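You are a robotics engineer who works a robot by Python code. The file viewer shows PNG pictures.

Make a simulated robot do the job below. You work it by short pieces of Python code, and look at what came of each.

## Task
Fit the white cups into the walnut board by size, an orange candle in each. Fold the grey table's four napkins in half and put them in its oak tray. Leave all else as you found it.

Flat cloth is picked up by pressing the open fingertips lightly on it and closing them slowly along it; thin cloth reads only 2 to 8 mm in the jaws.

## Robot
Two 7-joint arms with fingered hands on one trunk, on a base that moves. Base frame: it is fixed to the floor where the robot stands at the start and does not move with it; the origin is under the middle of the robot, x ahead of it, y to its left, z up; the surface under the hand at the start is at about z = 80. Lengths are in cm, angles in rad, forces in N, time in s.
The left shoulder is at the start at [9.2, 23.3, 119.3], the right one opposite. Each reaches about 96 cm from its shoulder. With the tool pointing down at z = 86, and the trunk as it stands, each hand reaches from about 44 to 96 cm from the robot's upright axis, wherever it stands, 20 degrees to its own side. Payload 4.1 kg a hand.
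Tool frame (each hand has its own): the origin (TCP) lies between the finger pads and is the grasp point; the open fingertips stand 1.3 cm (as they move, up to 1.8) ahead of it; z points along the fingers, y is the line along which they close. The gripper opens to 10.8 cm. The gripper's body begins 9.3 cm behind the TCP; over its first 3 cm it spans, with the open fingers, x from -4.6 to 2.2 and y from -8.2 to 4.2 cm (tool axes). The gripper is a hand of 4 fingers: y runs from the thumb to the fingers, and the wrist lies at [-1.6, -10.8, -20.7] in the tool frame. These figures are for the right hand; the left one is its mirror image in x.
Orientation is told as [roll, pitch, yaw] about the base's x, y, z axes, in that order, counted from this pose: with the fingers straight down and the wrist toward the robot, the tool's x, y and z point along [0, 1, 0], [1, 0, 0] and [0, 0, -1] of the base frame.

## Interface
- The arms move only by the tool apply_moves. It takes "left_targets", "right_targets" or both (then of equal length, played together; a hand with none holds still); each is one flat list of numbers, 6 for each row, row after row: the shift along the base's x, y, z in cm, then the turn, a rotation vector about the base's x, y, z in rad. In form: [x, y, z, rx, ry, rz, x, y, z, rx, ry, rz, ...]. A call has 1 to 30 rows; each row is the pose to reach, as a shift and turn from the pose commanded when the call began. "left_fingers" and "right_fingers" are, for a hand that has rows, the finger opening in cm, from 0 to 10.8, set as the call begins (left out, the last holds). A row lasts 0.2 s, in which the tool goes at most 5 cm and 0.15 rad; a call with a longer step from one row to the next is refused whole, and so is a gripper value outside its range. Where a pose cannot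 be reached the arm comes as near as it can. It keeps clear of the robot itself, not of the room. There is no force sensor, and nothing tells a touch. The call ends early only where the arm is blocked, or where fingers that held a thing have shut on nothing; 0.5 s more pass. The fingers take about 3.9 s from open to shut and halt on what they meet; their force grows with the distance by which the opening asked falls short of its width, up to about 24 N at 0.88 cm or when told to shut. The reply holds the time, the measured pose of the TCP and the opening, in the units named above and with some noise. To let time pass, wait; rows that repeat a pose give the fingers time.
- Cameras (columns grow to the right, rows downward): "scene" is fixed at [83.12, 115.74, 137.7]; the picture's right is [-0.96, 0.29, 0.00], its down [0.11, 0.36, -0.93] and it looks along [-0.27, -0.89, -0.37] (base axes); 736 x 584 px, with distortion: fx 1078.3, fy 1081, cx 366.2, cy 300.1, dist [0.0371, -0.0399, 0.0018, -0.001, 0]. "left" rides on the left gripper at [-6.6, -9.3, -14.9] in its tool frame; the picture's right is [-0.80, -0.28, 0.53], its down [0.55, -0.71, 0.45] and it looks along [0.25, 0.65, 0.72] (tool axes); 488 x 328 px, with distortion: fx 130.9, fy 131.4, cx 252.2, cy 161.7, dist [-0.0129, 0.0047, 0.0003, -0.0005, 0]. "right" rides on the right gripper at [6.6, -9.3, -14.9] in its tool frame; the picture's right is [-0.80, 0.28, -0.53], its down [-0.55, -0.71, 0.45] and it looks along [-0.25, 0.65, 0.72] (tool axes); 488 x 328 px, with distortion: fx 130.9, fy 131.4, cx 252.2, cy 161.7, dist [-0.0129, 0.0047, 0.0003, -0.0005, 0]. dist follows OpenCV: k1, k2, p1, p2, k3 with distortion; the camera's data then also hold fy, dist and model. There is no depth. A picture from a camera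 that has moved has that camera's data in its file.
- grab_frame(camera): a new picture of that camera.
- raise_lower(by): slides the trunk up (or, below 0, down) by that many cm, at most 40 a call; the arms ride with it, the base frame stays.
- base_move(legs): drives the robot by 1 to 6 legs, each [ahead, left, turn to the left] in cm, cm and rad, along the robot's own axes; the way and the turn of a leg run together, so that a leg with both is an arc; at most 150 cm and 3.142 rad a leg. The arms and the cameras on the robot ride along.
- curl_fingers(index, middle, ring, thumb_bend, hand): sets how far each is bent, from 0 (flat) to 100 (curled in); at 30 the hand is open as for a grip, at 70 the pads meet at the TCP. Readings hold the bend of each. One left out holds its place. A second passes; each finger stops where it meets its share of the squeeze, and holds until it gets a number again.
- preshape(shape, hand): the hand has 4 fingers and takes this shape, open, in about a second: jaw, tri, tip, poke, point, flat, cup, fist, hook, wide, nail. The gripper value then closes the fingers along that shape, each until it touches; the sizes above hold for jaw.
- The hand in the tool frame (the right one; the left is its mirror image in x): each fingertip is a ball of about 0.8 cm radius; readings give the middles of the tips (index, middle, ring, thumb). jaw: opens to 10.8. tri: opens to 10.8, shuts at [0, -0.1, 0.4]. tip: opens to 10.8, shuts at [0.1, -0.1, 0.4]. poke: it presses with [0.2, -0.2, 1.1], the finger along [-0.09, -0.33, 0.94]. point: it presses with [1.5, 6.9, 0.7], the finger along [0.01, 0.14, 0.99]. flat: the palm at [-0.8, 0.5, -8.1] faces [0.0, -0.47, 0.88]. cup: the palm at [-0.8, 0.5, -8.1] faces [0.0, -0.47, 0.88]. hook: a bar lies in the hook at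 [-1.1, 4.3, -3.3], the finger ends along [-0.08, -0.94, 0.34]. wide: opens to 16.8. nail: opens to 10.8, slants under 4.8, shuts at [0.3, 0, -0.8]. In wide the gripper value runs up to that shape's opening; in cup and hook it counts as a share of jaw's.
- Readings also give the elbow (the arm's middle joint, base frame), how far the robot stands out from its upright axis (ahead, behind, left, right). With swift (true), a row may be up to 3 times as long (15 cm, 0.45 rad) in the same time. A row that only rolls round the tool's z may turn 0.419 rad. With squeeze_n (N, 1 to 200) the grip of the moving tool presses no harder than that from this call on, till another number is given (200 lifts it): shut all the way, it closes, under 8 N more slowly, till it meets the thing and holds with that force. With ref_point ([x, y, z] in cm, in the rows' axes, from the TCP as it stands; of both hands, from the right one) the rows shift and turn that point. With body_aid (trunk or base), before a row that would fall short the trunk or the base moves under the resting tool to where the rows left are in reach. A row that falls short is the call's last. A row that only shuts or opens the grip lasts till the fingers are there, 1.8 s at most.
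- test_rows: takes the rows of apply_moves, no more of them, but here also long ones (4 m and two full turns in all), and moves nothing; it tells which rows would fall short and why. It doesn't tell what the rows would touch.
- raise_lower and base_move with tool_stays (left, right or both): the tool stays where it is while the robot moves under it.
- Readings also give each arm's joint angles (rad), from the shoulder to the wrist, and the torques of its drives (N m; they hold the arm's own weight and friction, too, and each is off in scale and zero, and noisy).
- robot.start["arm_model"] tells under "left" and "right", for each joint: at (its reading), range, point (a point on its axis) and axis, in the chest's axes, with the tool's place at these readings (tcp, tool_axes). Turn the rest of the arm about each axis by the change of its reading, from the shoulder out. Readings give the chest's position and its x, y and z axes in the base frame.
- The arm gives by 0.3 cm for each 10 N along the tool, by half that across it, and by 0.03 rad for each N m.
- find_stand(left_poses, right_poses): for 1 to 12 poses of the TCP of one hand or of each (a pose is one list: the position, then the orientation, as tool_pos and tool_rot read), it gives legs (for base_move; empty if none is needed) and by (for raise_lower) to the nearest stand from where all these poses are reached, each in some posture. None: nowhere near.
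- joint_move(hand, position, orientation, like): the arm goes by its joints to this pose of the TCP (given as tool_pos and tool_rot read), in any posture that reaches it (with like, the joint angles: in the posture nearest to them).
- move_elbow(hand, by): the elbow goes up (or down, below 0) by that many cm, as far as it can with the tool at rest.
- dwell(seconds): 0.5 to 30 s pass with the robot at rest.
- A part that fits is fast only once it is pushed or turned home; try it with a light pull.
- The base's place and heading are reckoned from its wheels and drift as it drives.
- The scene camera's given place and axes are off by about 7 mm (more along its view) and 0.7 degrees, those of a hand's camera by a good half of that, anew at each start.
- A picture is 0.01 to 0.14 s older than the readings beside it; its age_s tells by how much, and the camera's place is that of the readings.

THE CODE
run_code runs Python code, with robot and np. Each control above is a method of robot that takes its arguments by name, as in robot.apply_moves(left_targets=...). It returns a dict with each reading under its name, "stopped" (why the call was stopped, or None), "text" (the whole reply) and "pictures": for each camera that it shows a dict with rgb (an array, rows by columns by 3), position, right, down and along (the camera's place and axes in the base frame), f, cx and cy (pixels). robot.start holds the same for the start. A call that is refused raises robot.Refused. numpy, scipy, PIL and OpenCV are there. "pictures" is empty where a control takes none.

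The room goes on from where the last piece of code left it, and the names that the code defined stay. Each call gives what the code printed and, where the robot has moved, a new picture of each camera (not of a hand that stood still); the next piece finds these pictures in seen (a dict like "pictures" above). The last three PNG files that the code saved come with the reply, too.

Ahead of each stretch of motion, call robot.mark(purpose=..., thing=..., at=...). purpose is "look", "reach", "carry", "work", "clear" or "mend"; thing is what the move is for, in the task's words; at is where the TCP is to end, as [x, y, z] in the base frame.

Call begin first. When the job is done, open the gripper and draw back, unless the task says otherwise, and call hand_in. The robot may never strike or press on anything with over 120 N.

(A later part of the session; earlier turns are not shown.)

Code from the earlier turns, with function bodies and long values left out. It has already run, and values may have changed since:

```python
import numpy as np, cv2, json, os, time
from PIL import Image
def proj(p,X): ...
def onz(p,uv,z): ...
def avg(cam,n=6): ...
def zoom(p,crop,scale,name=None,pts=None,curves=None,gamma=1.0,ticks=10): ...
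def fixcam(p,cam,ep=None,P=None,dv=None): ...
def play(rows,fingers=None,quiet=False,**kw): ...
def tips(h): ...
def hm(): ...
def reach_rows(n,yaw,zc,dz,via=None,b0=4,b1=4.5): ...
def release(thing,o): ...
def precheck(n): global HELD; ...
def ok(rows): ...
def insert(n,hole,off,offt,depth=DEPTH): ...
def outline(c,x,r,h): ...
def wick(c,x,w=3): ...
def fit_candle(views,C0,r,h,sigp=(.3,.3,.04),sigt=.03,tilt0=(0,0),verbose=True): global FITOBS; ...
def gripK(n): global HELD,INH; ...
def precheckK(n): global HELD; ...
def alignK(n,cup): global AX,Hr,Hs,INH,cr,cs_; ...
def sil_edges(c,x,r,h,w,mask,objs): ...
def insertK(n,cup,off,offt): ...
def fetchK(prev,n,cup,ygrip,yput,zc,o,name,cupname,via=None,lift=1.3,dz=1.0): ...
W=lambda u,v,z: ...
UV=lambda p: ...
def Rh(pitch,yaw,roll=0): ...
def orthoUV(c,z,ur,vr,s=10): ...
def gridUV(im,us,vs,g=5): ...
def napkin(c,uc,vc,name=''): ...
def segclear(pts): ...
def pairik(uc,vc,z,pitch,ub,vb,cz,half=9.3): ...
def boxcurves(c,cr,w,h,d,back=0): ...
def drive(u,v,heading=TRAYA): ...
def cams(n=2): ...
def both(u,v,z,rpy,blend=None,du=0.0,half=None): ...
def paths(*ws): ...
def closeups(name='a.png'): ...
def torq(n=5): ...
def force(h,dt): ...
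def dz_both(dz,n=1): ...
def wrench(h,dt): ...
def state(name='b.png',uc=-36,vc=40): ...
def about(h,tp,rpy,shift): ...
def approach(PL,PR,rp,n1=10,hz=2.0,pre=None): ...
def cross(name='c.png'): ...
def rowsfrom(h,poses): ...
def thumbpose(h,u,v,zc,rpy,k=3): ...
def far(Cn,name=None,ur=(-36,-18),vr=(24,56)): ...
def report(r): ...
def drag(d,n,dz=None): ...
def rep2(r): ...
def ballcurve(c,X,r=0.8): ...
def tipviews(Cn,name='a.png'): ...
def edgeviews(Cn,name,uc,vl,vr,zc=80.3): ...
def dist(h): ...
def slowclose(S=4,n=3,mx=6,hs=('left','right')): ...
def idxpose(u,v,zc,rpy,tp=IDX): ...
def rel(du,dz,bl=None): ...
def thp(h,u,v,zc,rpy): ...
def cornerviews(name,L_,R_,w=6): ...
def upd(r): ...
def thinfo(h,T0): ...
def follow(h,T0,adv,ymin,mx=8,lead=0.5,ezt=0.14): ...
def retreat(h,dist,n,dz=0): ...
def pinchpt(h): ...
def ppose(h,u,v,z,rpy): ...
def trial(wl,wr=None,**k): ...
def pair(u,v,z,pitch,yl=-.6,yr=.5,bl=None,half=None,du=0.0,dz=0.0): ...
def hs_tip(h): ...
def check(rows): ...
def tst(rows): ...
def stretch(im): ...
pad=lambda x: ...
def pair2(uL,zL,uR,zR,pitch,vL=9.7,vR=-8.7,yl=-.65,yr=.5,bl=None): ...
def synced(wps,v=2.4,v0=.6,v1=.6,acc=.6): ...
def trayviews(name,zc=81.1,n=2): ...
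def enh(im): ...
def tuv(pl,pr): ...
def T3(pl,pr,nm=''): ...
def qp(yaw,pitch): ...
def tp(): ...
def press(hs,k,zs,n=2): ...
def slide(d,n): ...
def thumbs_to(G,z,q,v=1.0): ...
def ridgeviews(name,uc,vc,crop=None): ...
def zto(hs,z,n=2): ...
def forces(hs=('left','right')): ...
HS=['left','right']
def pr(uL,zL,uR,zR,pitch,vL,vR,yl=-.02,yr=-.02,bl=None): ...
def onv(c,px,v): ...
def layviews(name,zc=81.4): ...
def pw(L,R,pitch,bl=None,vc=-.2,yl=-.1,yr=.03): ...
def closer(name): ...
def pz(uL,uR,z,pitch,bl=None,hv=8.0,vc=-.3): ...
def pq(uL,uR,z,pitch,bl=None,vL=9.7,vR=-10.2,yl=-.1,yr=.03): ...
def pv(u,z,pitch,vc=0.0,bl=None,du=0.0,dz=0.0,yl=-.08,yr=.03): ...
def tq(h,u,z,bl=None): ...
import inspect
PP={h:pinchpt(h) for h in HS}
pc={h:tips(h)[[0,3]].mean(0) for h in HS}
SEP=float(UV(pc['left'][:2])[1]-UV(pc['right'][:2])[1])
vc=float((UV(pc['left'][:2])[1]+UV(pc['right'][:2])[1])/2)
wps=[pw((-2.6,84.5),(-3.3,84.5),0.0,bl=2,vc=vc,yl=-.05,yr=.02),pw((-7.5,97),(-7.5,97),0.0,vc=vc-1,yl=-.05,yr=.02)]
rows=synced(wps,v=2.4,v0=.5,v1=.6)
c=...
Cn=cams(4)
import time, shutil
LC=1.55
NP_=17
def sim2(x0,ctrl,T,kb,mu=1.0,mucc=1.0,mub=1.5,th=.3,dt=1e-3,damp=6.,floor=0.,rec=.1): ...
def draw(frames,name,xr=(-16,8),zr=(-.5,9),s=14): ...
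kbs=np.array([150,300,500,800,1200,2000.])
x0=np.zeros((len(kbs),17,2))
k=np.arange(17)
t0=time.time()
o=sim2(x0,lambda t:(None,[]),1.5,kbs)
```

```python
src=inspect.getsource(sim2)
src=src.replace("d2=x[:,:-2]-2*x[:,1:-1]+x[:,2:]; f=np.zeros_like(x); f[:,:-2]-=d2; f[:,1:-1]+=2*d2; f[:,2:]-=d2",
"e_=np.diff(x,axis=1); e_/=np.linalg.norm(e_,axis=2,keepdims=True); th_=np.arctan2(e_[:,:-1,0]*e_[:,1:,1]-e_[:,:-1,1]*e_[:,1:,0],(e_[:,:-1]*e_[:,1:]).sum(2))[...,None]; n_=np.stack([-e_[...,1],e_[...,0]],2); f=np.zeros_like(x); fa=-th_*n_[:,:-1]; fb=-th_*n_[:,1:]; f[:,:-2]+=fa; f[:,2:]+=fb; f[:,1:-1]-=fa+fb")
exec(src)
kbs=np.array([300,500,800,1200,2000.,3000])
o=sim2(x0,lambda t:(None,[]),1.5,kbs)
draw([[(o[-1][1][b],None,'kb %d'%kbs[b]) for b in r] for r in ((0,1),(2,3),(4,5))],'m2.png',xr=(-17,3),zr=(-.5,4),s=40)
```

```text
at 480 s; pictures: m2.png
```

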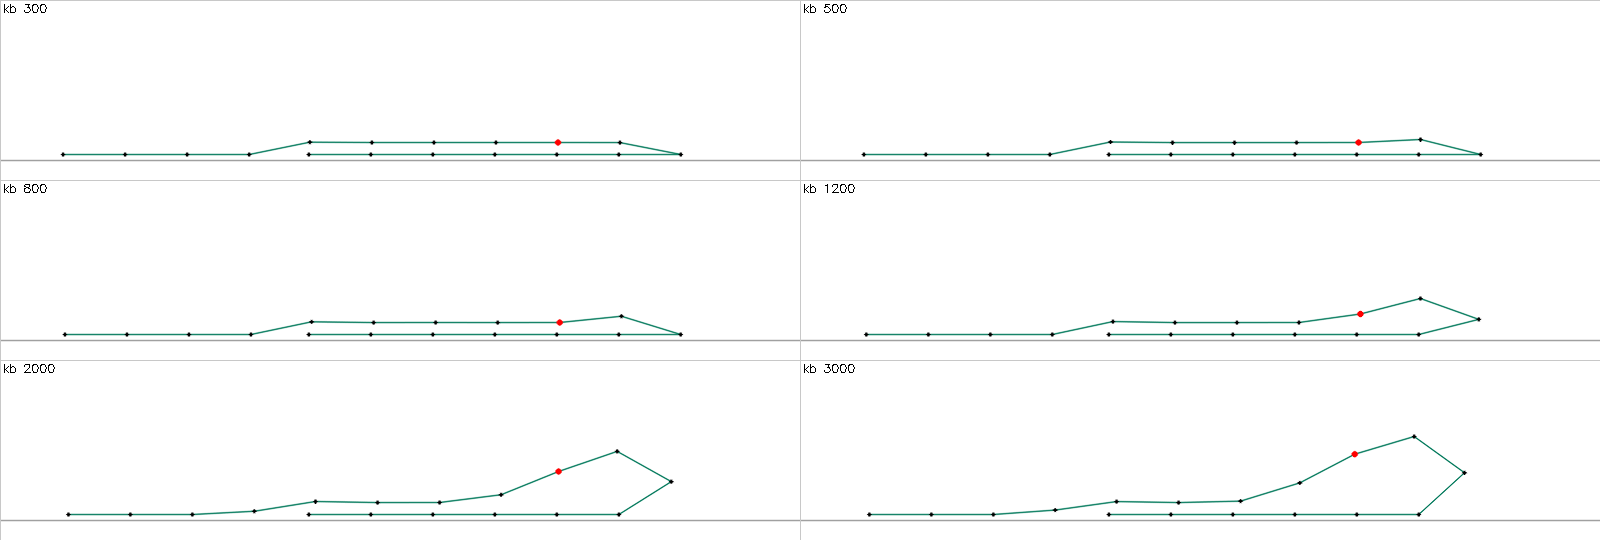

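```python
def mkctrl(KF,crest,hold_till,depth=1.3):
    """KF: list of (t, array(B,4)=u,z,pitch,d)"""
    ts=np.array([k[0] for k in KF]); A=np.array([k[1] for k in KF],float); B=A.shape[1]; crest=np.broadcast_to(crest,(B,)).astype(float)
    def ctrl(t):
        i=int(np.clip(np.searchsorted(ts,t,side='right')-1,0,len(ts)-2)); w=np.clip((t-ts[i])/(ts[i+1]-ts[i]),0,1); s=A[i]*(1-w)+A[i+1]*w
        P=s[:,:2]; y=np.c_[np.cos(s[:,2]),np.sin(s[:,2])]; up=np.c_[-y[:,1],y[:,0]]; hd=s[:,3:4]/2+.28
        ti=np.interp(s[:,3:4],[1.4,6.4],[.62,.2]); tt=np.interp(s[:,3:4],[1.4,6.4],[.42,.15])
        caps=np.stack([P+y*hd+k*(up*np.cos(ti)+y*np.sin(ti)) for k in (0,.8,1.6,2.4)]+[P-y*hd+k*(up*np.cos(tt)-y*np.sin(tt)) for k in (0,.8,1.6,2.4)],1)
        on=np.full(B,float(t<hold_till))
        return caps,([(crest-depth,P-y*.15,on),(crest+depth,P+y*.15,on)] if t<hold_till else [])
    return ctrl
def hang(P,crest,depth=1.3):
    B=len(P); k=np.arange(17)[None]; cr=np.broadcast_to(crest,(B,))[:,None]; x=np.zeros((B,17,2))
    x[:,:,0]=P[:,:1]+np.clip((k-cr)*.4,-.16,.16); x[:,:,1]=P[:,1:2]+(depth-np.abs(k-cr))*LC; return x
def st(B,u,z,p,d): return np.stack([np.broadcast_to(a,(B,)) for a in (u,z,p,d)],1).astype(float)
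S=np.array([0,2.0,3.0,4.0,5.0,3.0,4.0,5.0]); PT=np.array([0,0,0,0,0,.45,.45,.45]); B=len(S)
KF=[(0,st(B,3,13.6,PT,1.43)),(.3,st(B,3,13.6,PT,1.43)),(1.0,st(B,-1,10,PT,1.43)),(1.5,st(B,-4,8.5,PT,1.43)),(2.2,st(B,-4+S,8.2,PT,1.43)),(2.6,st(B,-4.6+S,6.6,PT,1.43)),(3.2,st(B,-7+S,3.8,PT,1.43)),(3.8,st(B,-10+S,1.6,PT,1.43)),(4.0,st(B,-10+S,1.6,PT,1.43)),(4.8,st(B,-10+S,1.8,PT,4.5)),(5.4,st(B,-10+S,6,PT,4.5)),(6,st(B,-10+S,6,PT,4.5))]
t0=time.time(); o=sim2(hang(KF[0][1][:,:2],9.8),mkctrl(KF,9.8,4.0),6,1200); print(time.time()-t0)
def show(o,idx,name,lab,**kw): draw([[(o[i][1][b],o[i][2][b],'%s t%.1f m%.1f'%(lab[b],o[i][0],o[i][1][b,0,0]-o[i][1][b,16,0])) for i in idx] for b in range(len(lab))],name,**kw)
show(o,[15,22,32,39,48,60],'m3.png',['s%.0f p%.2f'%(a,b) for a,b in zip(S,PT)],xr=(-14,6),zr=(-.5,10),s=15)
```

```text
2.757266044616699
at 480 s; pictures: m3.png
```

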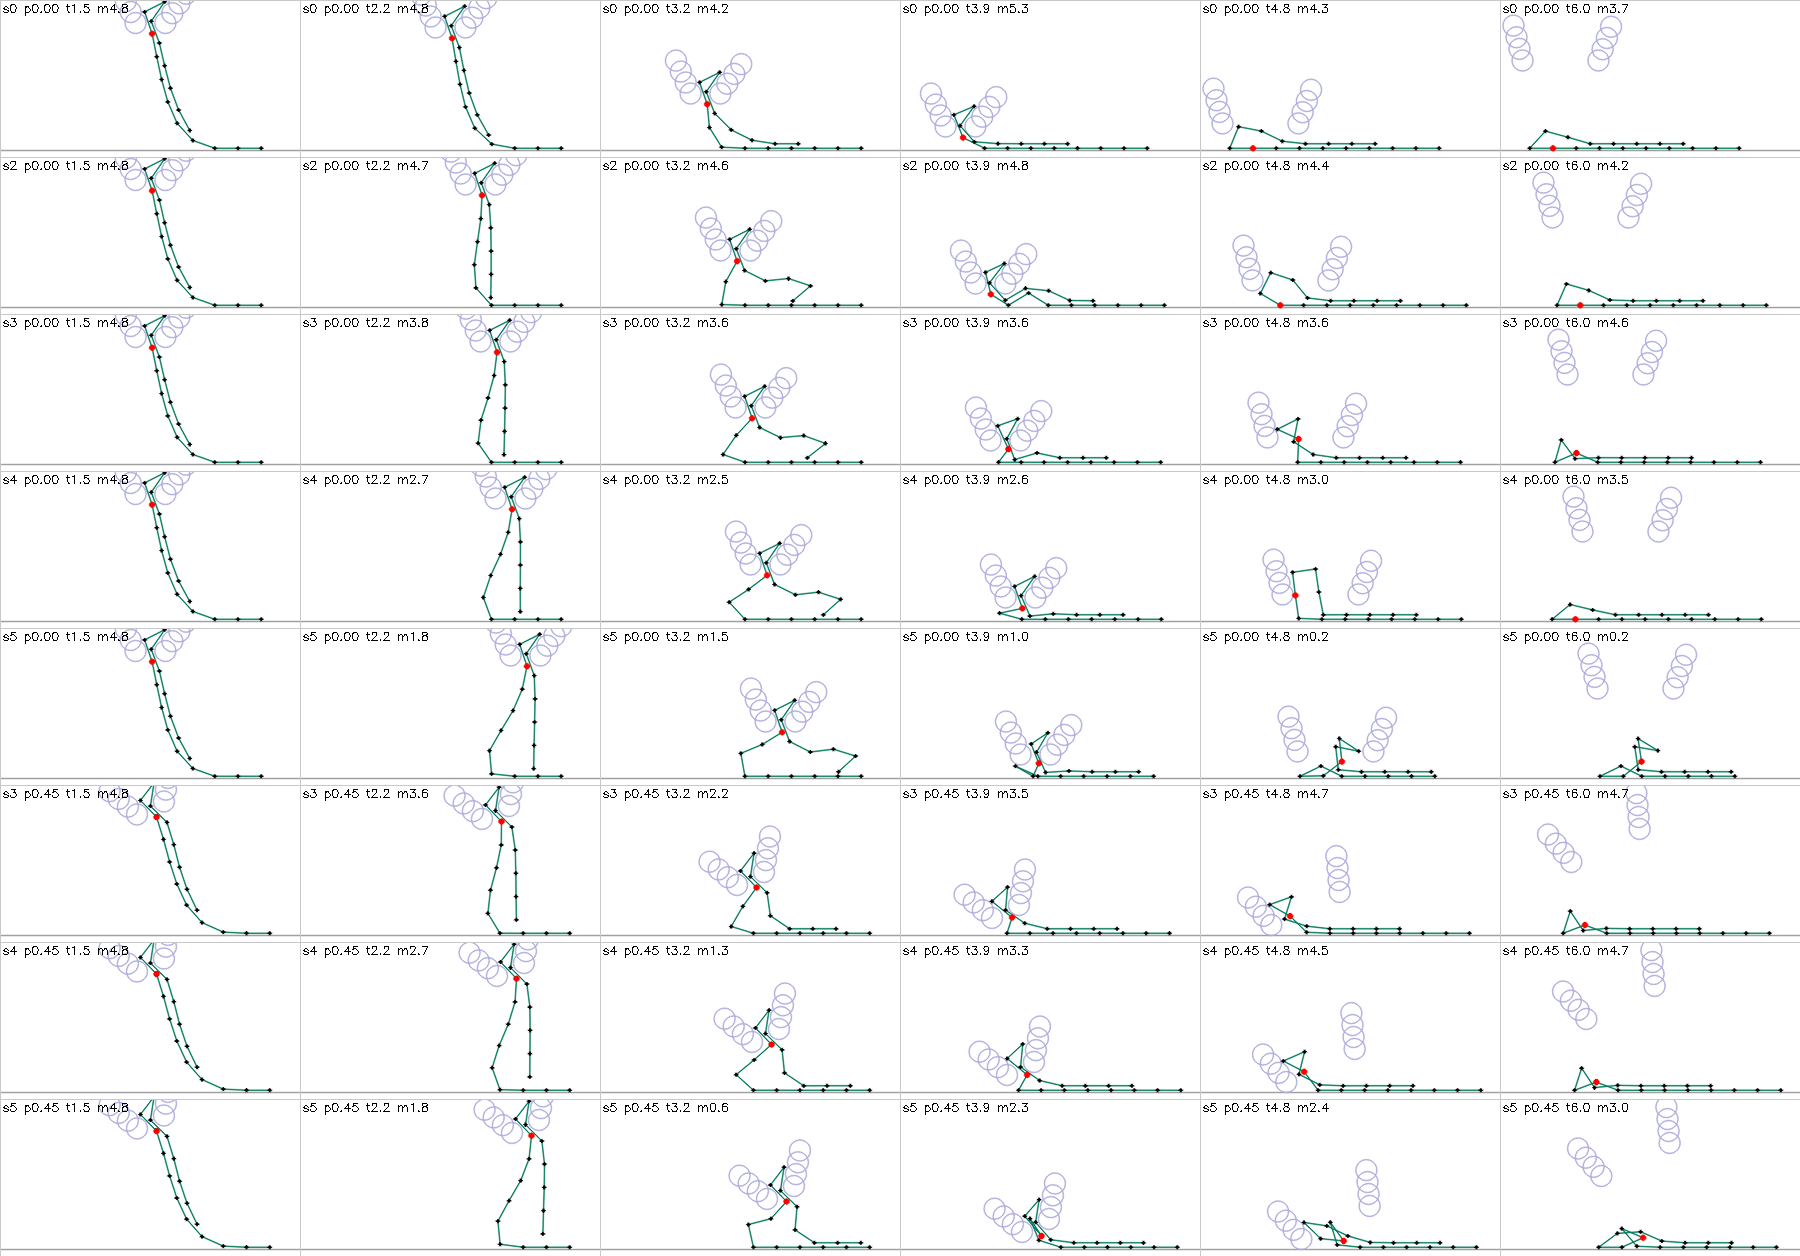

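```python
src2=src.replace("fa=-th_*n_[:,:-1]","th_=np.where(MODEL[:,None,None]==0,th_,2.4*(1-np.cos(th_/2))*np.sin(th_/2)*1.6+.12*th_); fa=-th_*n_[:,:-1]")
exec(src2)
def mkctrl(KF,hold_till,crest=10):
    ts=np.array([k[0] for k in KF]); A=np.array([k[1] for k in KF],float); B=A.shape[1]; on=np.ones(B)
    def ctrl(t):
        i=int(np.clip(np.searchsorted(ts,t,side='right')-1,0,len(ts)-2)); w=np.clip((t-ts[i])/(ts[i+1]-ts[i]),0,1); s=A[i]*(1-w)+A[i+1]*w
        P=s[:,:2]; y=np.c_[np.cos(s[:,2]),np.sin(s[:,2])]; up=np.c_[-y[:,1],y[:,0]]; hd=s[:,3:4]/2+.33
        ti=np.interp(s[:,3:4],[1.4,6.4],[.62,.2]); tt=np.interp(s[:,3:4],[1.4,6.4],[.42,.15])
        caps=np.stack([P+y*hd+k*(up*np.cos(ti)+y*np.sin(ti)) for k in (0,.9,1.8)]+[P-y*hd+k*(up*np.cos(tt)-y*np.sin(tt)) for k in (0,.9,1.8)],1)
        return caps,([(on*(crest-1),P-y*.19+up*.2,on),(on*(crest+1),P+y*.19+up*.2,on)] if t<hold_till else [])
    return ctrl
def hang(P,crest=10):
    B=len(P); k=np.arange(17)[None]; x=np.zeros((B,17,2)); x[:,:,0]=P[:,:1]+np.clip((k-crest)*.4,-.19,.19); x[:,:,1]=P[:,1:2]+.2+(1-np.abs(k-crest))*LC; return x
def quality(x):
    far=x[:,:,0].min(1); span=(x[:,0,0]-far)+(x[:,16,0]-far)
    return x[:,0,0]-x[:,16,0],24.8-span,x[:,:,1].max(1)
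MODEL=np.array([0,0,1,1,1,1]); kbs=np.array([1000,1350,500,700,900,1200.])
o=sim2(x0,lambda t:(None,[]),1.5,kbs)
draw([[(o[-1][1][b],None,'m%d kb %d'%(MODEL[b],kbs[b])) for b in r] for r in ((0,1),(2,3),(4,5))],'m4.png',xr=(-17,3),zr=(-.5,3),s=40)
def layKF(p):
    S,al,pt,dd,du,dz,R=p.T; B=len(S); ue=-3.8+S
    arc=lambda a:(ue-R*np.cos(a),.5+(R+(7.5-R)*np.sin(a))*np.sin(a))
    KF=[(0,st(B,1,13.9,0,1.43)),(.1,st(B,1,13.9,0,1.43)),(.6,st(B,-2,10.5,0,1.43)),(1.0,st(B,-4,8.6,0,1.43)),(1.6,st(B,ue-.2,8.3,0,1.43))]
    for k in (1,2,3,4):
        a=np.pi/2+(al-np.pi/2)*k/4; KF.append((1.6+.3*k,st(B,*arc(a),pt*k/4,1.43)))
    u_,z_=arc(al); z2=np.maximum(z_+dz,1.5+np.abs(np.sin(pt))*dd/2)
    KF+=[(2.9,KF[-1][1]),(3.9,st(B,u_+du,z2,pt,dd)),(4.4,st(B,u_+du,z2+5,pt,dd)),(4.8,st(B,u_+du,z2+5,pt,dd))]
    return KF
rng=np.random.default_rng(0); n=260
Pp=np.c_[rng.uniform(3.5,7,n),rng.uniform(.15,.9,n),rng.uniform(-.3,.45,n),rng.uniform(2.5,5,n),rng.uniform(-6,0,n),rng.uniform(-2,1,n),rng.uniform(6.8,7.8,n)]
P2=np.repeat(Pp,2,0); MODEL=np.tile([0,1],n); KB=np.tile([1250,800.],n); KF=layKF(P2)
t0=time.time(); o=sim2(hang(KF[0][1][:,:2]),mkctrl(KF,2.9),4.8,KB); print(time.time()-t0)
m,pl,hh=quality(o[-1][1]); sc=(np.abs(m)+np.maximum(pl-1.5,0)*1.5+np.maximum(hh-1.6,0)).reshape(n,2); od=np.argsort(sc.max(1)+sc.mean(1))
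for i in od[:14]: print(Pp[i].round(2),m[2*i:2*i+2].round(1),pl[2*i:2*i+2].round(1),hh[2*i:2*i+2].round(1))
bs=[b for i in od[:4] for b in (2*i,2*i+1)]
draw([[(o[i][1][b],o[i][2][b],'%d t%.1f m%.1f'%(b,o[i][0],o[i][1][b,0,0]-o[i][1][b,16,0])) for i in (16,22,28,33,39,48)] for b in bs],'m5.png',xr=(-14,6),zr=(-.5,10),s=15)
```

```text
52.41687321662903
[ 5.24  0.68  0.24  4.07 -2.67 -0.56  6.92] [0.1 0.1] [0.3 0.4] [1.2 1.2]
[ 6.06  0.23  0.26  4.6  -1.3   0.61  7.78] [-0.2 -0.1] [0.5 0.7] [1.3 1.4]
[ 6.92  0.28  0.06  2.76 -4.1  -1.73  7.23] [-0.2 -0.2] [0.5 0.9] [1.3 1.4]
[ 5.18  0.35  0.39  4.6  -0.44 -1.86  7.23] [-0.3  0. ] [0.6 0.5] [1.4 1.3]
[ 6.05  0.23 -0.06  3.38 -3.27 -1.07  7.57] [-0.   0.3] [0.3 0.3] [1.3 0.9]
[ 5.79  0.29 -0.23  2.84 -5.38 -0.44  6.88] [-0.   0.3] [0.3 0.3] [1.2 0.9]
[ 5.35  0.69  0.21  3.74 -3.68  0.16  7.01] [-0.1  0.3] [0.4 0.3] [1.3 0.9]
[ 6.25  0.28 -0.02  4.55 -4.13 -0.35  7.65] [-0.2 -0.2] [0.6 1. ] [1.4 1.5]
[ 5.85  0.3  -0.1   4.64 -2.05 -1.96  7.74] [-0.2  0.3] [0.5 0.3] [1.4 0.9]
[ 5.91  0.44  0.04  2.95 -5.24 -1.26  7.66] [0.2 0.3] [0.2 0.3] [1.1 0.9]
[ 4.14  0.21 -0.06  4.31 -1.96 -1.54  6.86] [-0.1  0.3] [0.5 0.3] [1.4 0.9]
[ 6.02  0.32 -0.28  3.62 -2.72  0.67  7.16] [-0.4  0.1] [0.7 0.4] [1.4 1.2]
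[ 5.99  0.33 -0.21  3.87 -1.37 -0.68  7.71] [-0.4 -0. ] [0.7 0.7] [1.4 1.4]
[ 6.87  0.29  0.34  3.19 -5.76  0.36  7.2 ] [-0.3  0.3] [0.7 0.3] [1.4 0.9]
at 480 s; pictures: m4.png, m5.png
```

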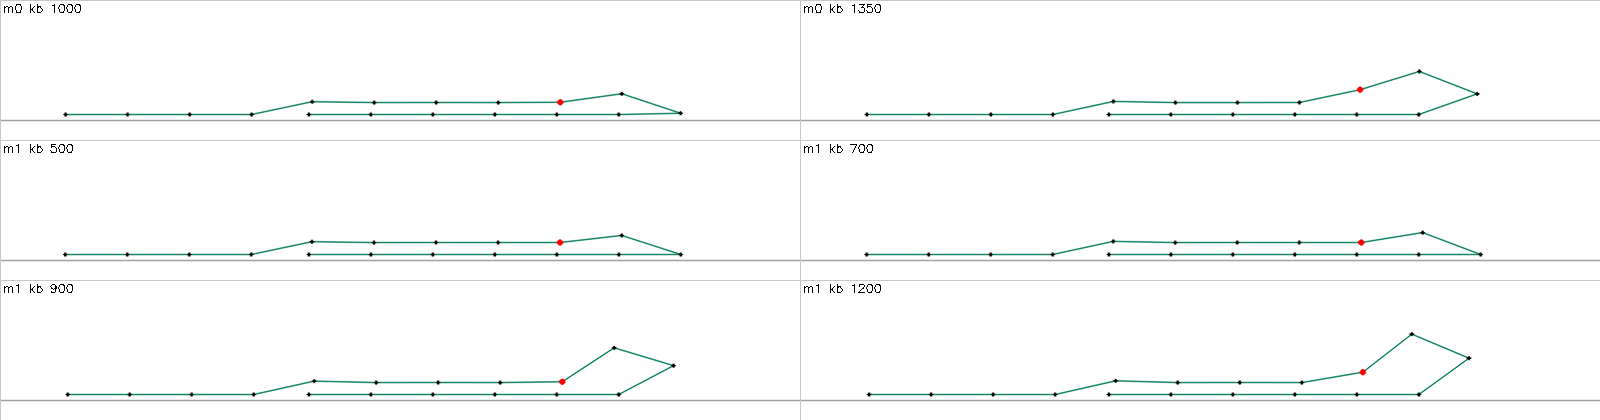

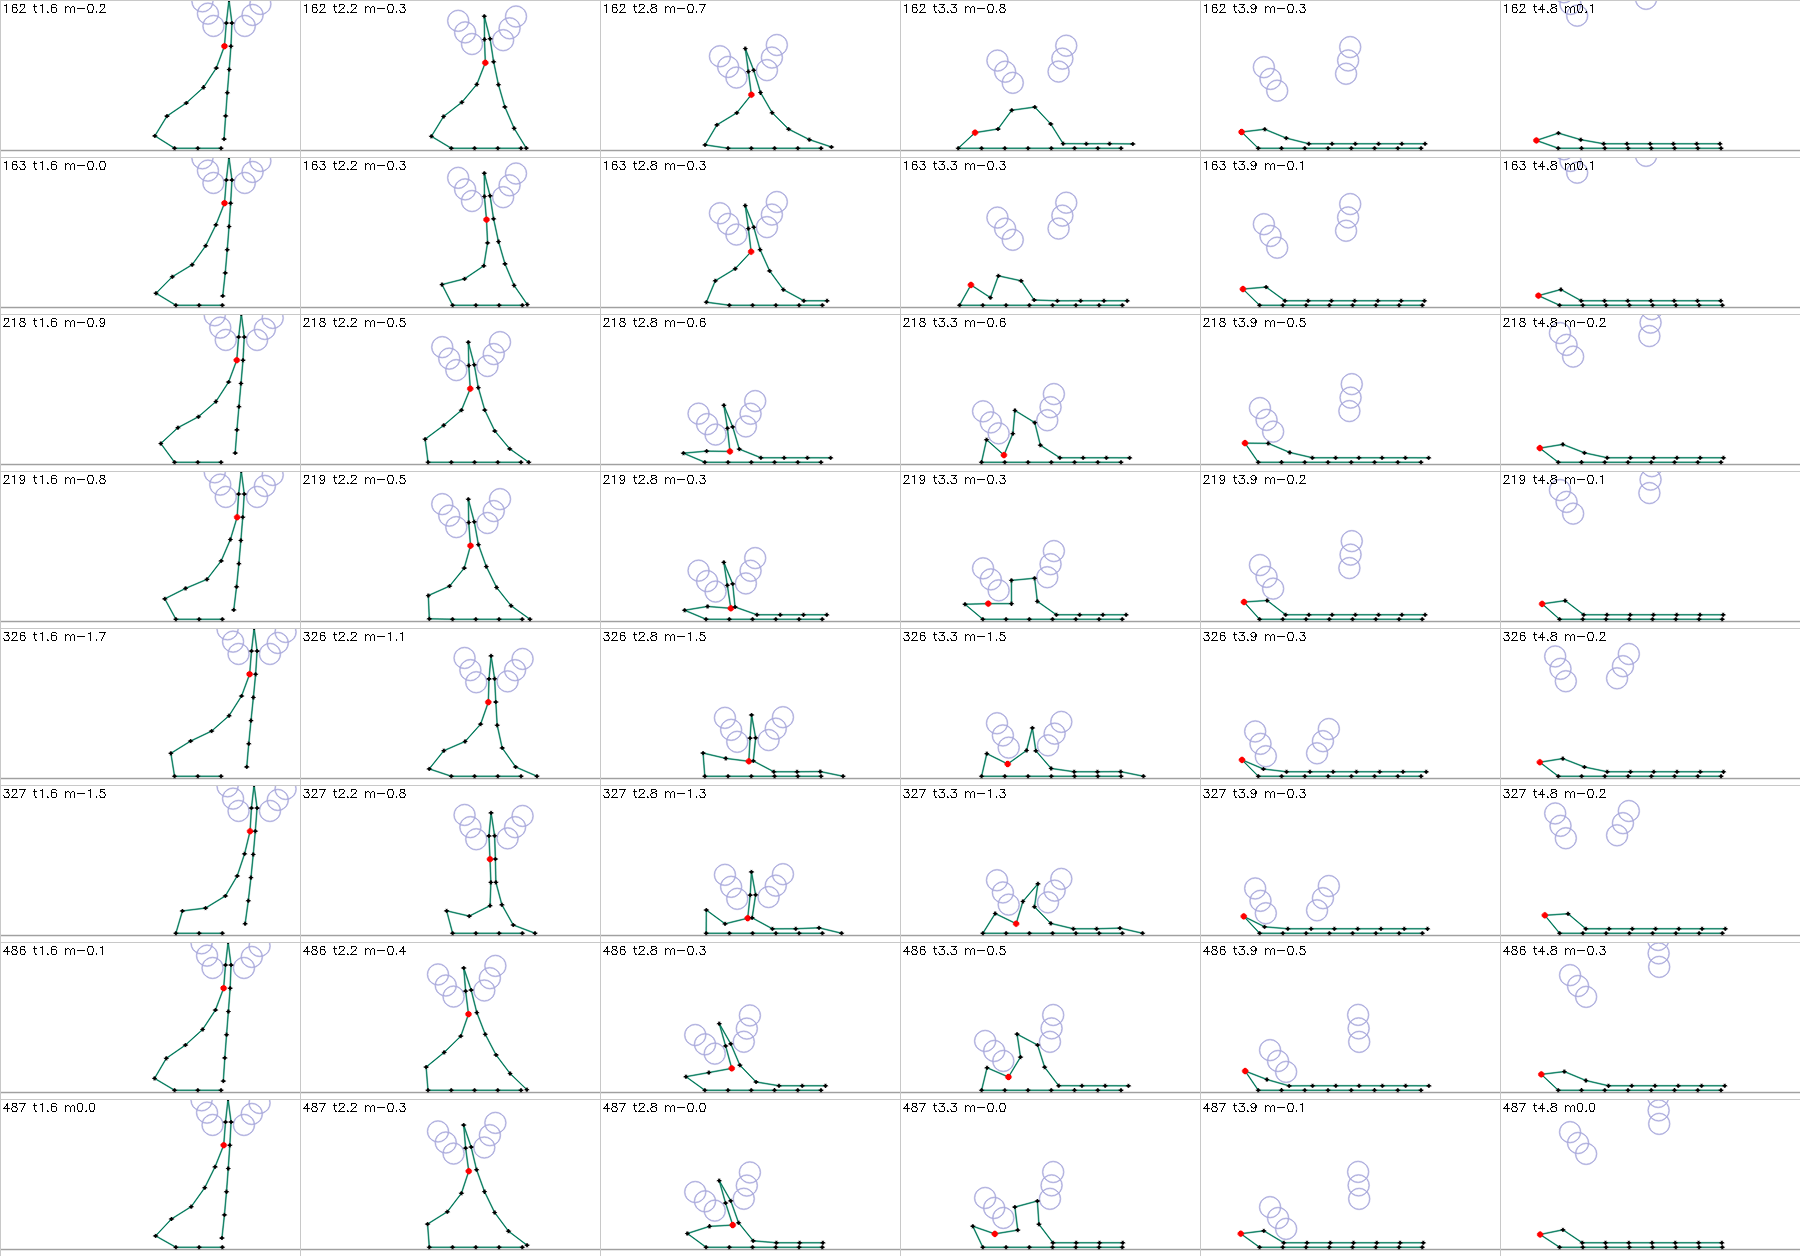

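```python
rng=np.random.default_rng(1); n=150
Pp=np.c_[rng.uniform(4.5,6.5,n),rng.uniform(.15,.8,n),rng.uniform(-.3,.35,n),rng.uniform(2.2,5,n),rng.uniform(-7,-1,n),rng.uniform(-4,.5,n),rng.uniform(7.0,7.8,n)]
P2=np.repeat(Pp,3,0); MODEL=np.tile([0,1,1],n); KB=np.tile([700,400,650.],n); KF=layKF(P2)
t0=time.time(); o=sim2(hang(KF[0][1][:,:2]),mkctrl(KF,2.9),4.8,KB,mu=1.3,mucc=1.6,mub=2); print(time.time()-t0)
m,pl,hh=quality(o[-1][1]); sc=(np.abs(m)+np.maximum(pl-1.0,0)*1.5+np.maximum(hh-1.6,0)).reshape(n,3); od=np.argsort(sc.max(1)+sc.mean(1))
for i in od[:14]: print(Pp[i].round(2),m[3*i:3*i+3].round(1),pl[3*i:3*i+3].round(1),hh[3*i:3*i+3].round(1))
for k,nm in enumerate('S al pt dd du dz R'.split()):
    q=np.argsort(Pp[:,k]); print(nm,[(float(Pp[g,k].mean().round(2)),float(sc[g].mean().round(2))) for g in np.array_split(q,4)])
bs=[b for i in od[:2] for b in (3*i,3*i+1,3*i+2)]+[3*od[75]+1,3*od[110]+1]
draw([[(o[i][1][b],o[i][2][b],'%d t%.1f m%.1f'%(b,o[i][0],o[i][1][b,0,0]-o[i][1][b,16,0])) for i in (16,22,28,33,39,48)] for b in bs],'m6.png',xr=(-14,6),zr=(-.5,10),s=15)
```

```text
44.31963086128235
[ 4.88  0.66  0.03  2.67 -5.49 -1.35  7.66] [0.7 0.9 1.1] [0.7 0.9 1.1] [1.4 1.4 1.4]
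[ 4.83  0.7   0.1   4.98 -1.32 -3.85  7.45] [1.1 0.7 1. ] [1.1 0.7 1. ] [1.6 1.1 1.4]
[ 4.77  0.41  0.12  4.9  -3.99  0.38  7.38] [1.2 0.1 1.2] [1.2 0.1 1.2] [1.6 0.7 1.5]
[ 5.26  0.63 -0.12  2.83 -4.94 -2.33  7.69] [1.2 0.9 1.1] [1.2 0.9 1.1] [1.6 1.4 1.5]
[ 4.65  0.26 -0.21  4.96 -3.51  0.32  7.45] [1.3 1.  1.2] [1.3 1.  1.2] [1.6 1.4 1.5]
[ 5.09  0.38 -0.02  4.13 -2.09 -2.56  7.73] [1.3 1.3 1. ] [1.4 1.4 1. ] [1.4 1.4 1.4]
[ 5.13  0.45 -0.12  3.72 -5.89 -3.05  7.71] [1.4 0.7 1.3] [1.4 0.7 1.3] [1.7 1.3 1.5]
[ 4.66  0.63  0.02  3.08 -2.16 -3.65  7.51] [1.2 2.6 0.2] [1.2 0.8 0.2] [1.6 1.4 0.9]
[ 5.06  0.38 -0.21  2.96 -4.4   0.01  7.66] [1.5 0.7 1.5] [1.5 0.7 1.5] [1.7 1.3 1.7]
[ 4.73  0.44  0.07  3.37 -3.4  -2.44  7.71] [ 0.6 -0.2  3.6] [0.6 0.3 0.5] [1.3 1.  1.1]
[ 4.86  0.38  0.12  4.73 -2.37 -3.51  7.46] [2.  1.4 1.5] [1.7 1.4 1.5] [1.7 1.6 1.7]
[ 4.91  0.28 -0.26  4.19 -6.39 -3.34  7.63] [2.3 2.2 2.2] [1.2 1.4 1.6] [1.6 1.7 1.7]
[ 4.62  0.54  0.24  3.69 -3.92 -3.05  7.11] [1.4 0.2 1.2] [1.4 3.3 1.2] [1.6 1.8 1.5]
[ 4.56  0.7  -0.26  2.65 -4.79 -1.11  7.63] [2.2 1.3 3.7] [1.4 1.3 0.6] [1.7 1.5 1.2]
S [(4.8, 4.35), (5.28, 5.47), (5.78, 7.31), (6.22, 8.98)]
al [(0.21, 7.16), (0.37, 6.04), (0.54, 5.6), (0.72, 7.2)]
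pt [(-0.21, 5.49), (-0.06, 6.44), (0.07, 7.07), (0.26, 7.04)]
dd [(2.63, 6.14), (3.31, 7.35), (4.05, 5.96), (4.68, 6.57)]
du [(-6.16, 6.31), (-4.73, 6.02), (-3.05, 6.44), (-1.71, 7.27)]
dz [(-3.5, 5.9), (-2.35, 6.45), (-0.91, 6.8), (0.07, 6.89)]
R [(7.14, 7.1), (7.32, 6.95), (7.5, 5.86), (7.73, 6.09)]
at 480 s; pictures: m6.png
```

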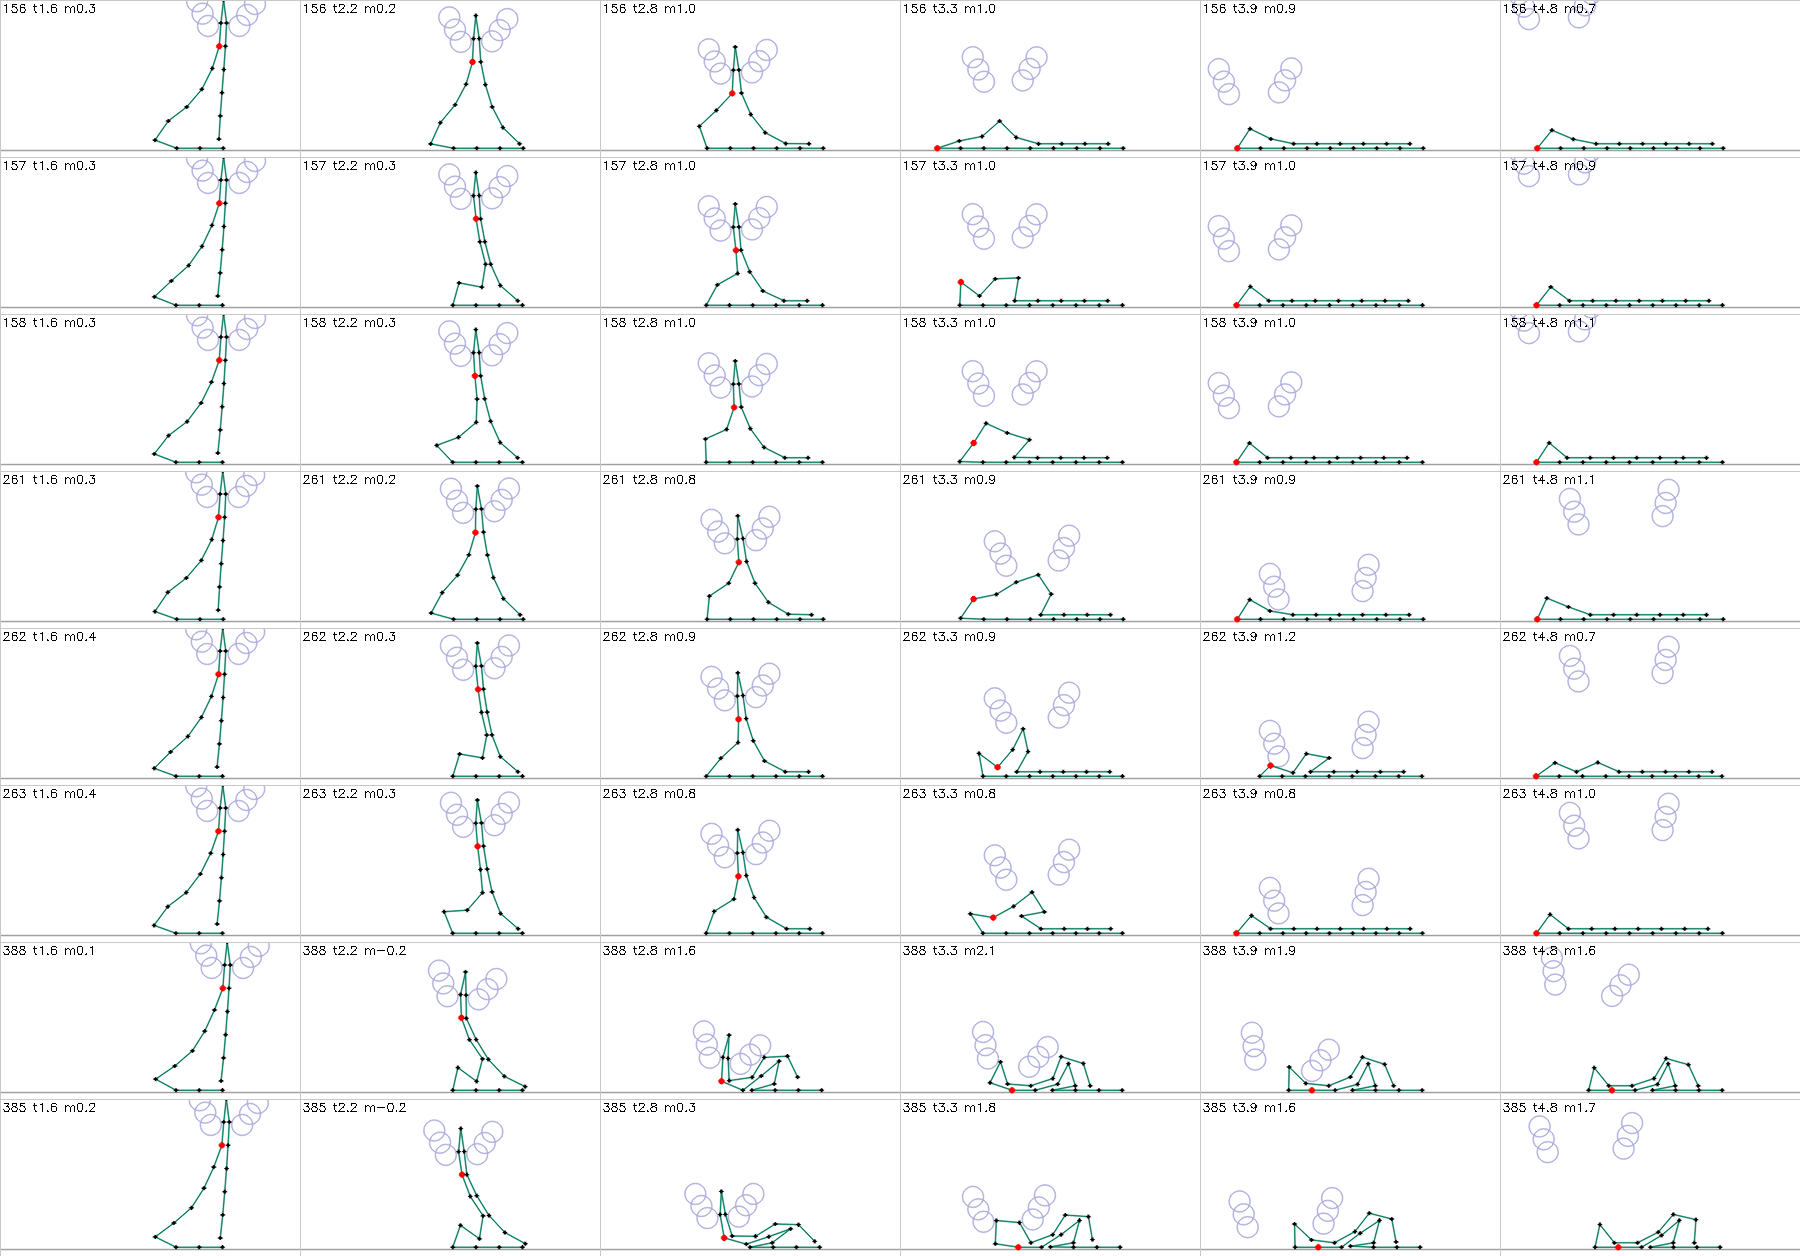

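```python
rng=np.random.default_rng(2); n=200
Pp=np.c_[rng.uniform(2.4,4.6,n),rng.uniform(.15,.9,n),rng.uniform(-.2,.2,n),rng.uniform(2.4,5,n),rng.uniform(-6,0,n),rng.uniform(-4,.5,n),rng.uniform(7.3,7.9,n)]
P2=np.repeat(Pp,3,0); MODEL=np.tile([0,1,1],n); KB=np.tile([700,400,700.],n); KF=layKF(P2)
t0=time.time(); o=sim2(hang(KF[0][1][:,:2]),mkctrl(KF,2.9),4.8,KB,mu=1.3,mucc=1.6,mub=2); print(time.time()-t0)
m,pl,hh=quality(o[-1][1]); sc=(np.abs(m)+np.maximum(pl-1.2,0)*1.5+np.maximum(hh-1.7,0)).reshape(n,3)
for k,nm in enumerate('S al pt dd du dz R'.split()):
    q=np.argsort(Pp[:,k]); print(nm,[(float(Pp[g,k].mean().round(2)),float(sc[g].mean().round(2)),float(m.reshape(n,3)[g].mean().round(1)),float((pl.reshape(n,3)[g]>2).mean().round(2))) for g in np.array_split(q,4)])
zrel=np.maximum(.5+7.6*np.sin(Pp[:,1])+Pp[:,5],1.5)
for a in ((0,1.6),(1.6,2.5),(2.5,4),(4,9)):
    g=(zrel>=a[0])&(zrel<a[1]); print(a,g.sum(),[(round(float(sc[g&h_].mean()),2)) for h_ in (Pp[:,4]<-4,(Pp[:,4]>=-4)&(Pp[:,4]<-2),Pp[:,4]>=-2)])
```

```text
65.35607767105103
S [(2.66, 4.01, 3.2, 0.13), (3.23, 4.13, 2.8, 0.15), (3.79, 3.94, 2.1, 0.2), (4.34, 4.42, 1.5, 0.34)]
al [(0.26, 3.79, 2.8, 0.13), (0.4, 2.92, 2.4, 0.09), (0.6, 3.42, 2.4, 0.13), (0.8, 6.37, 2.0, 0.47)]
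pt [(-0.16, 4.13, 2.6, 0.17), (-0.05, 4.03, 2.4, 0.19), (0.06, 4.45, 2.3, 0.25), (0.15, 3.88, 2.4, 0.21)]
dd [(2.79, 4.37, 2.6, 0.21), (3.36, 4.07, 2.4, 0.2), (3.98, 3.61, 2.5, 0.16), (4.66, 4.45, 2.2, 0.25)]
du [(-5.07, 3.84, 2.8, 0.15), (-3.61, 3.98, 2.3, 0.21), (-2.27, 4.04, 2.2, 0.2), (-0.61, 4.63, 2.3, 0.27)]
dz [(-3.4, 3.9, 2.5, 0.19), (-2.16, 4.17, 2.3, 0.19), (-0.96, 4.12, 2.4, 0.19), (0.05, 4.31, 2.4, 0.25)]
R [(7.36, 3.8, 2.1, 0.21), (7.52, 3.72, 2.5, 0.17), (7.69, 4.07, 2.4, 0.21), (7.84, 4.91, 2.7, 0.23)]
(0, 1.6) 61 [3.76, 3.61, 2.99]
(1.6, 2.5) 38 [3.32, 3.3, 3.93]
(2.5, 4) 49 [3.41, 3.64, 5.03]
(4, 9) 52 [4.73, 5.25, 6.03]
at 480 s; pictures: none, as the robot has not moved
```

```python
PP={h:pinchpt(h) for h in HS}
kw_=dict(vc=39.1,yl=-.05,yr=.02)
wps=[pw((-8.6,93.6),(-8.6,93.6),0.0,bl=1.5,**kw_),pw((-11.6,90.3),(-11.6,90.3),0.0,bl=1.5,**kw_),pw((-14.3,88.8),(-14.3,88.5),0.0,**kw_)]
rows=synced(wps,v=1.8,v0=.6,v1=.5)
def side(name,u,z,v=51.5,w=110,h=75,sc=8):
    c=fixcam(avg('scene',6),'scene'); p=proj(c,W(u,v,z)).astype(int); x0=int(np.clip(p[0]-w,0,736-2*w)); y0=int(np.clip(p[1]-h,0,584-2*h))
    Image.fromarray(enh(zoom(c,(x0,y0,x0+2*w,y0+2*h),sc,None,gamma=.8,ticks=10))).save(name); return c
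if tst(rows):
    check(rows)
    robot.mark(purpose='work',thing='green napkin',at=[float(x) for x in wps[-1]['left'][0].round(1)])
    r=play(rows,quiet=True); tp(); c=side('s158.png',-13,86.5)
```

```text
8 every row is in reach
{'left': 'umax -2.7 rim 32.6 cand 27.0', 'right': 'umax -2.7 rim 12.8 cand 17.0'} cams 7.6
left idx/th [([-13.6, 49.0], 88.81), ([-15.0, 49.2], 88.93)] d 1.43
right idx/th [([-13.7, 29.2], 88.5), ([-15.1, 29.1], 88.56)] d 1.41
at 482 s; pictures: scene, right, left, s158.png
```

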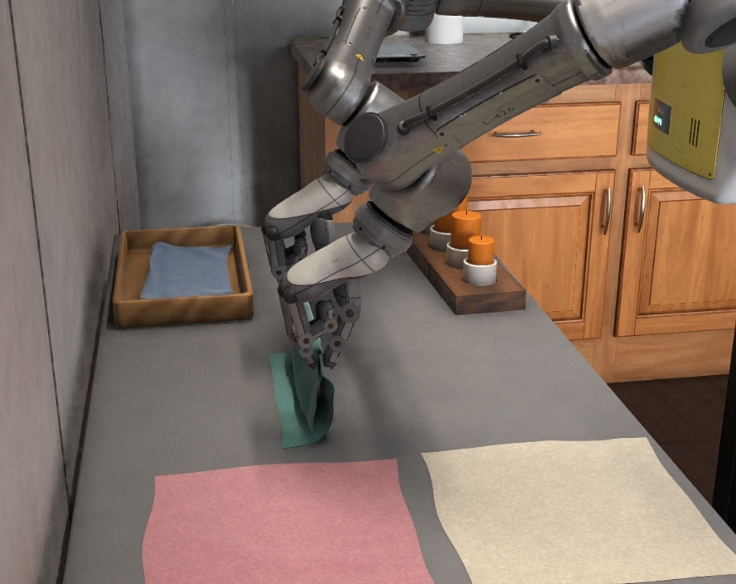

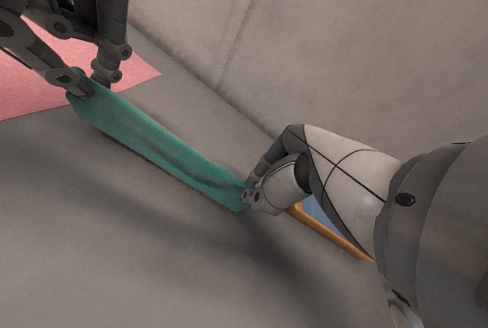

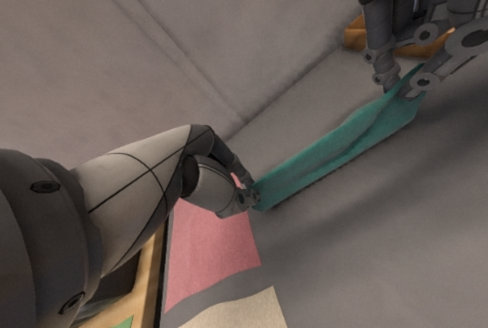

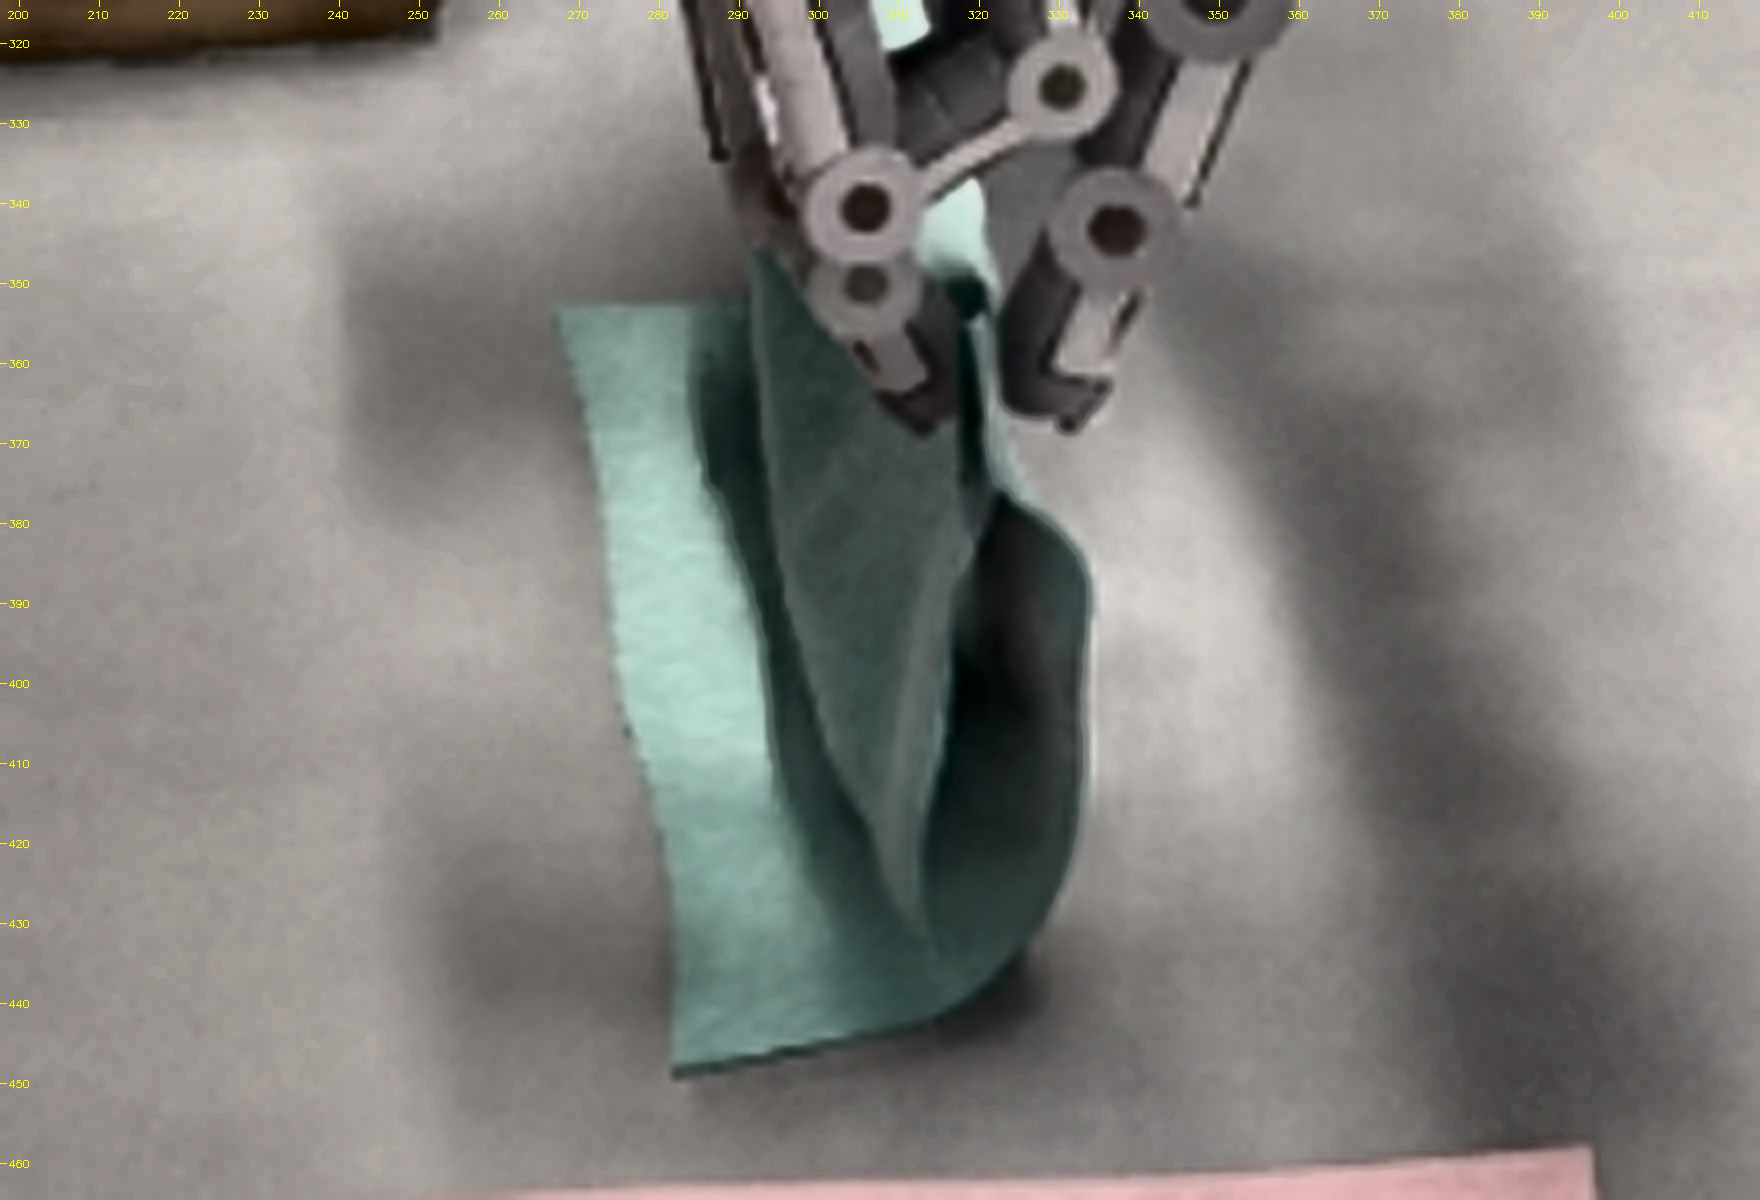

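```python
for nm,px in (('long L',(281.6,448.8)),('long mid',(275,398)),('long R',(267,353))):
    print(nm,UV(np.ravel(onz(c,np.array(px,float),80.3))[:2]).round(2))
for nm,px,v in (('short L',(314.5,434),51.3),('short mid',(295,388),39),('short R',(291.6,346),27.3),('belly',(333.5,410),51.3),('pinch',(319.5,362),49.1)): print(nm,onv(c,px,v))
```

```text
long L [-9.88 52.52]
long mid [-10.24  40.4 ]
long R [-10.36  27.48]
short L [-13.61  51.3   81.1 ]
short mid [-12.77  39.    80.72]
short R [-13.58  27.3   80.97]
belly [-15.73  51.3   83.85]
pinch [-14.54  49.1   88.64]
at 482 s; pictures: none, as the robot has not moved
```

```python
rows=synced([pw((-12.0,88.9),(-12.0,88.8),0.0,**kw_)],v=1.0,v0=.5,v1=.4)
r=play(rows,quiet=True)
arc=lambda a,ue,R=7.6,z0_=80.65:(ue-R*np.cos(a),z0_+R*np.sin(a))
wps=[pw(arc(a,-11.2),arc(a,-11.2),0.0,bl=.5,**kw_) for a in (1.4,1.1)]+[pw(arc(.8,-11.2),arc(.8,-11.2),0.0,**kw_)]
rows=synced(wps,v=1.3,v0=.5,v1=.5)
r=play(rows,quiet=True); tp(); c=side('s159.png',-15,85)
```

```text
left idx/th [([-15.8, 49.0], 86.05), ([-17.2, 49.2], 86.17)] d 1.43
right idx/th [([-15.9, 29.2], 86.11), ([-17.3, 29.1], 86.17)] d 1.41
at 485 s; pictures: scene, right, left, s159.png
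```

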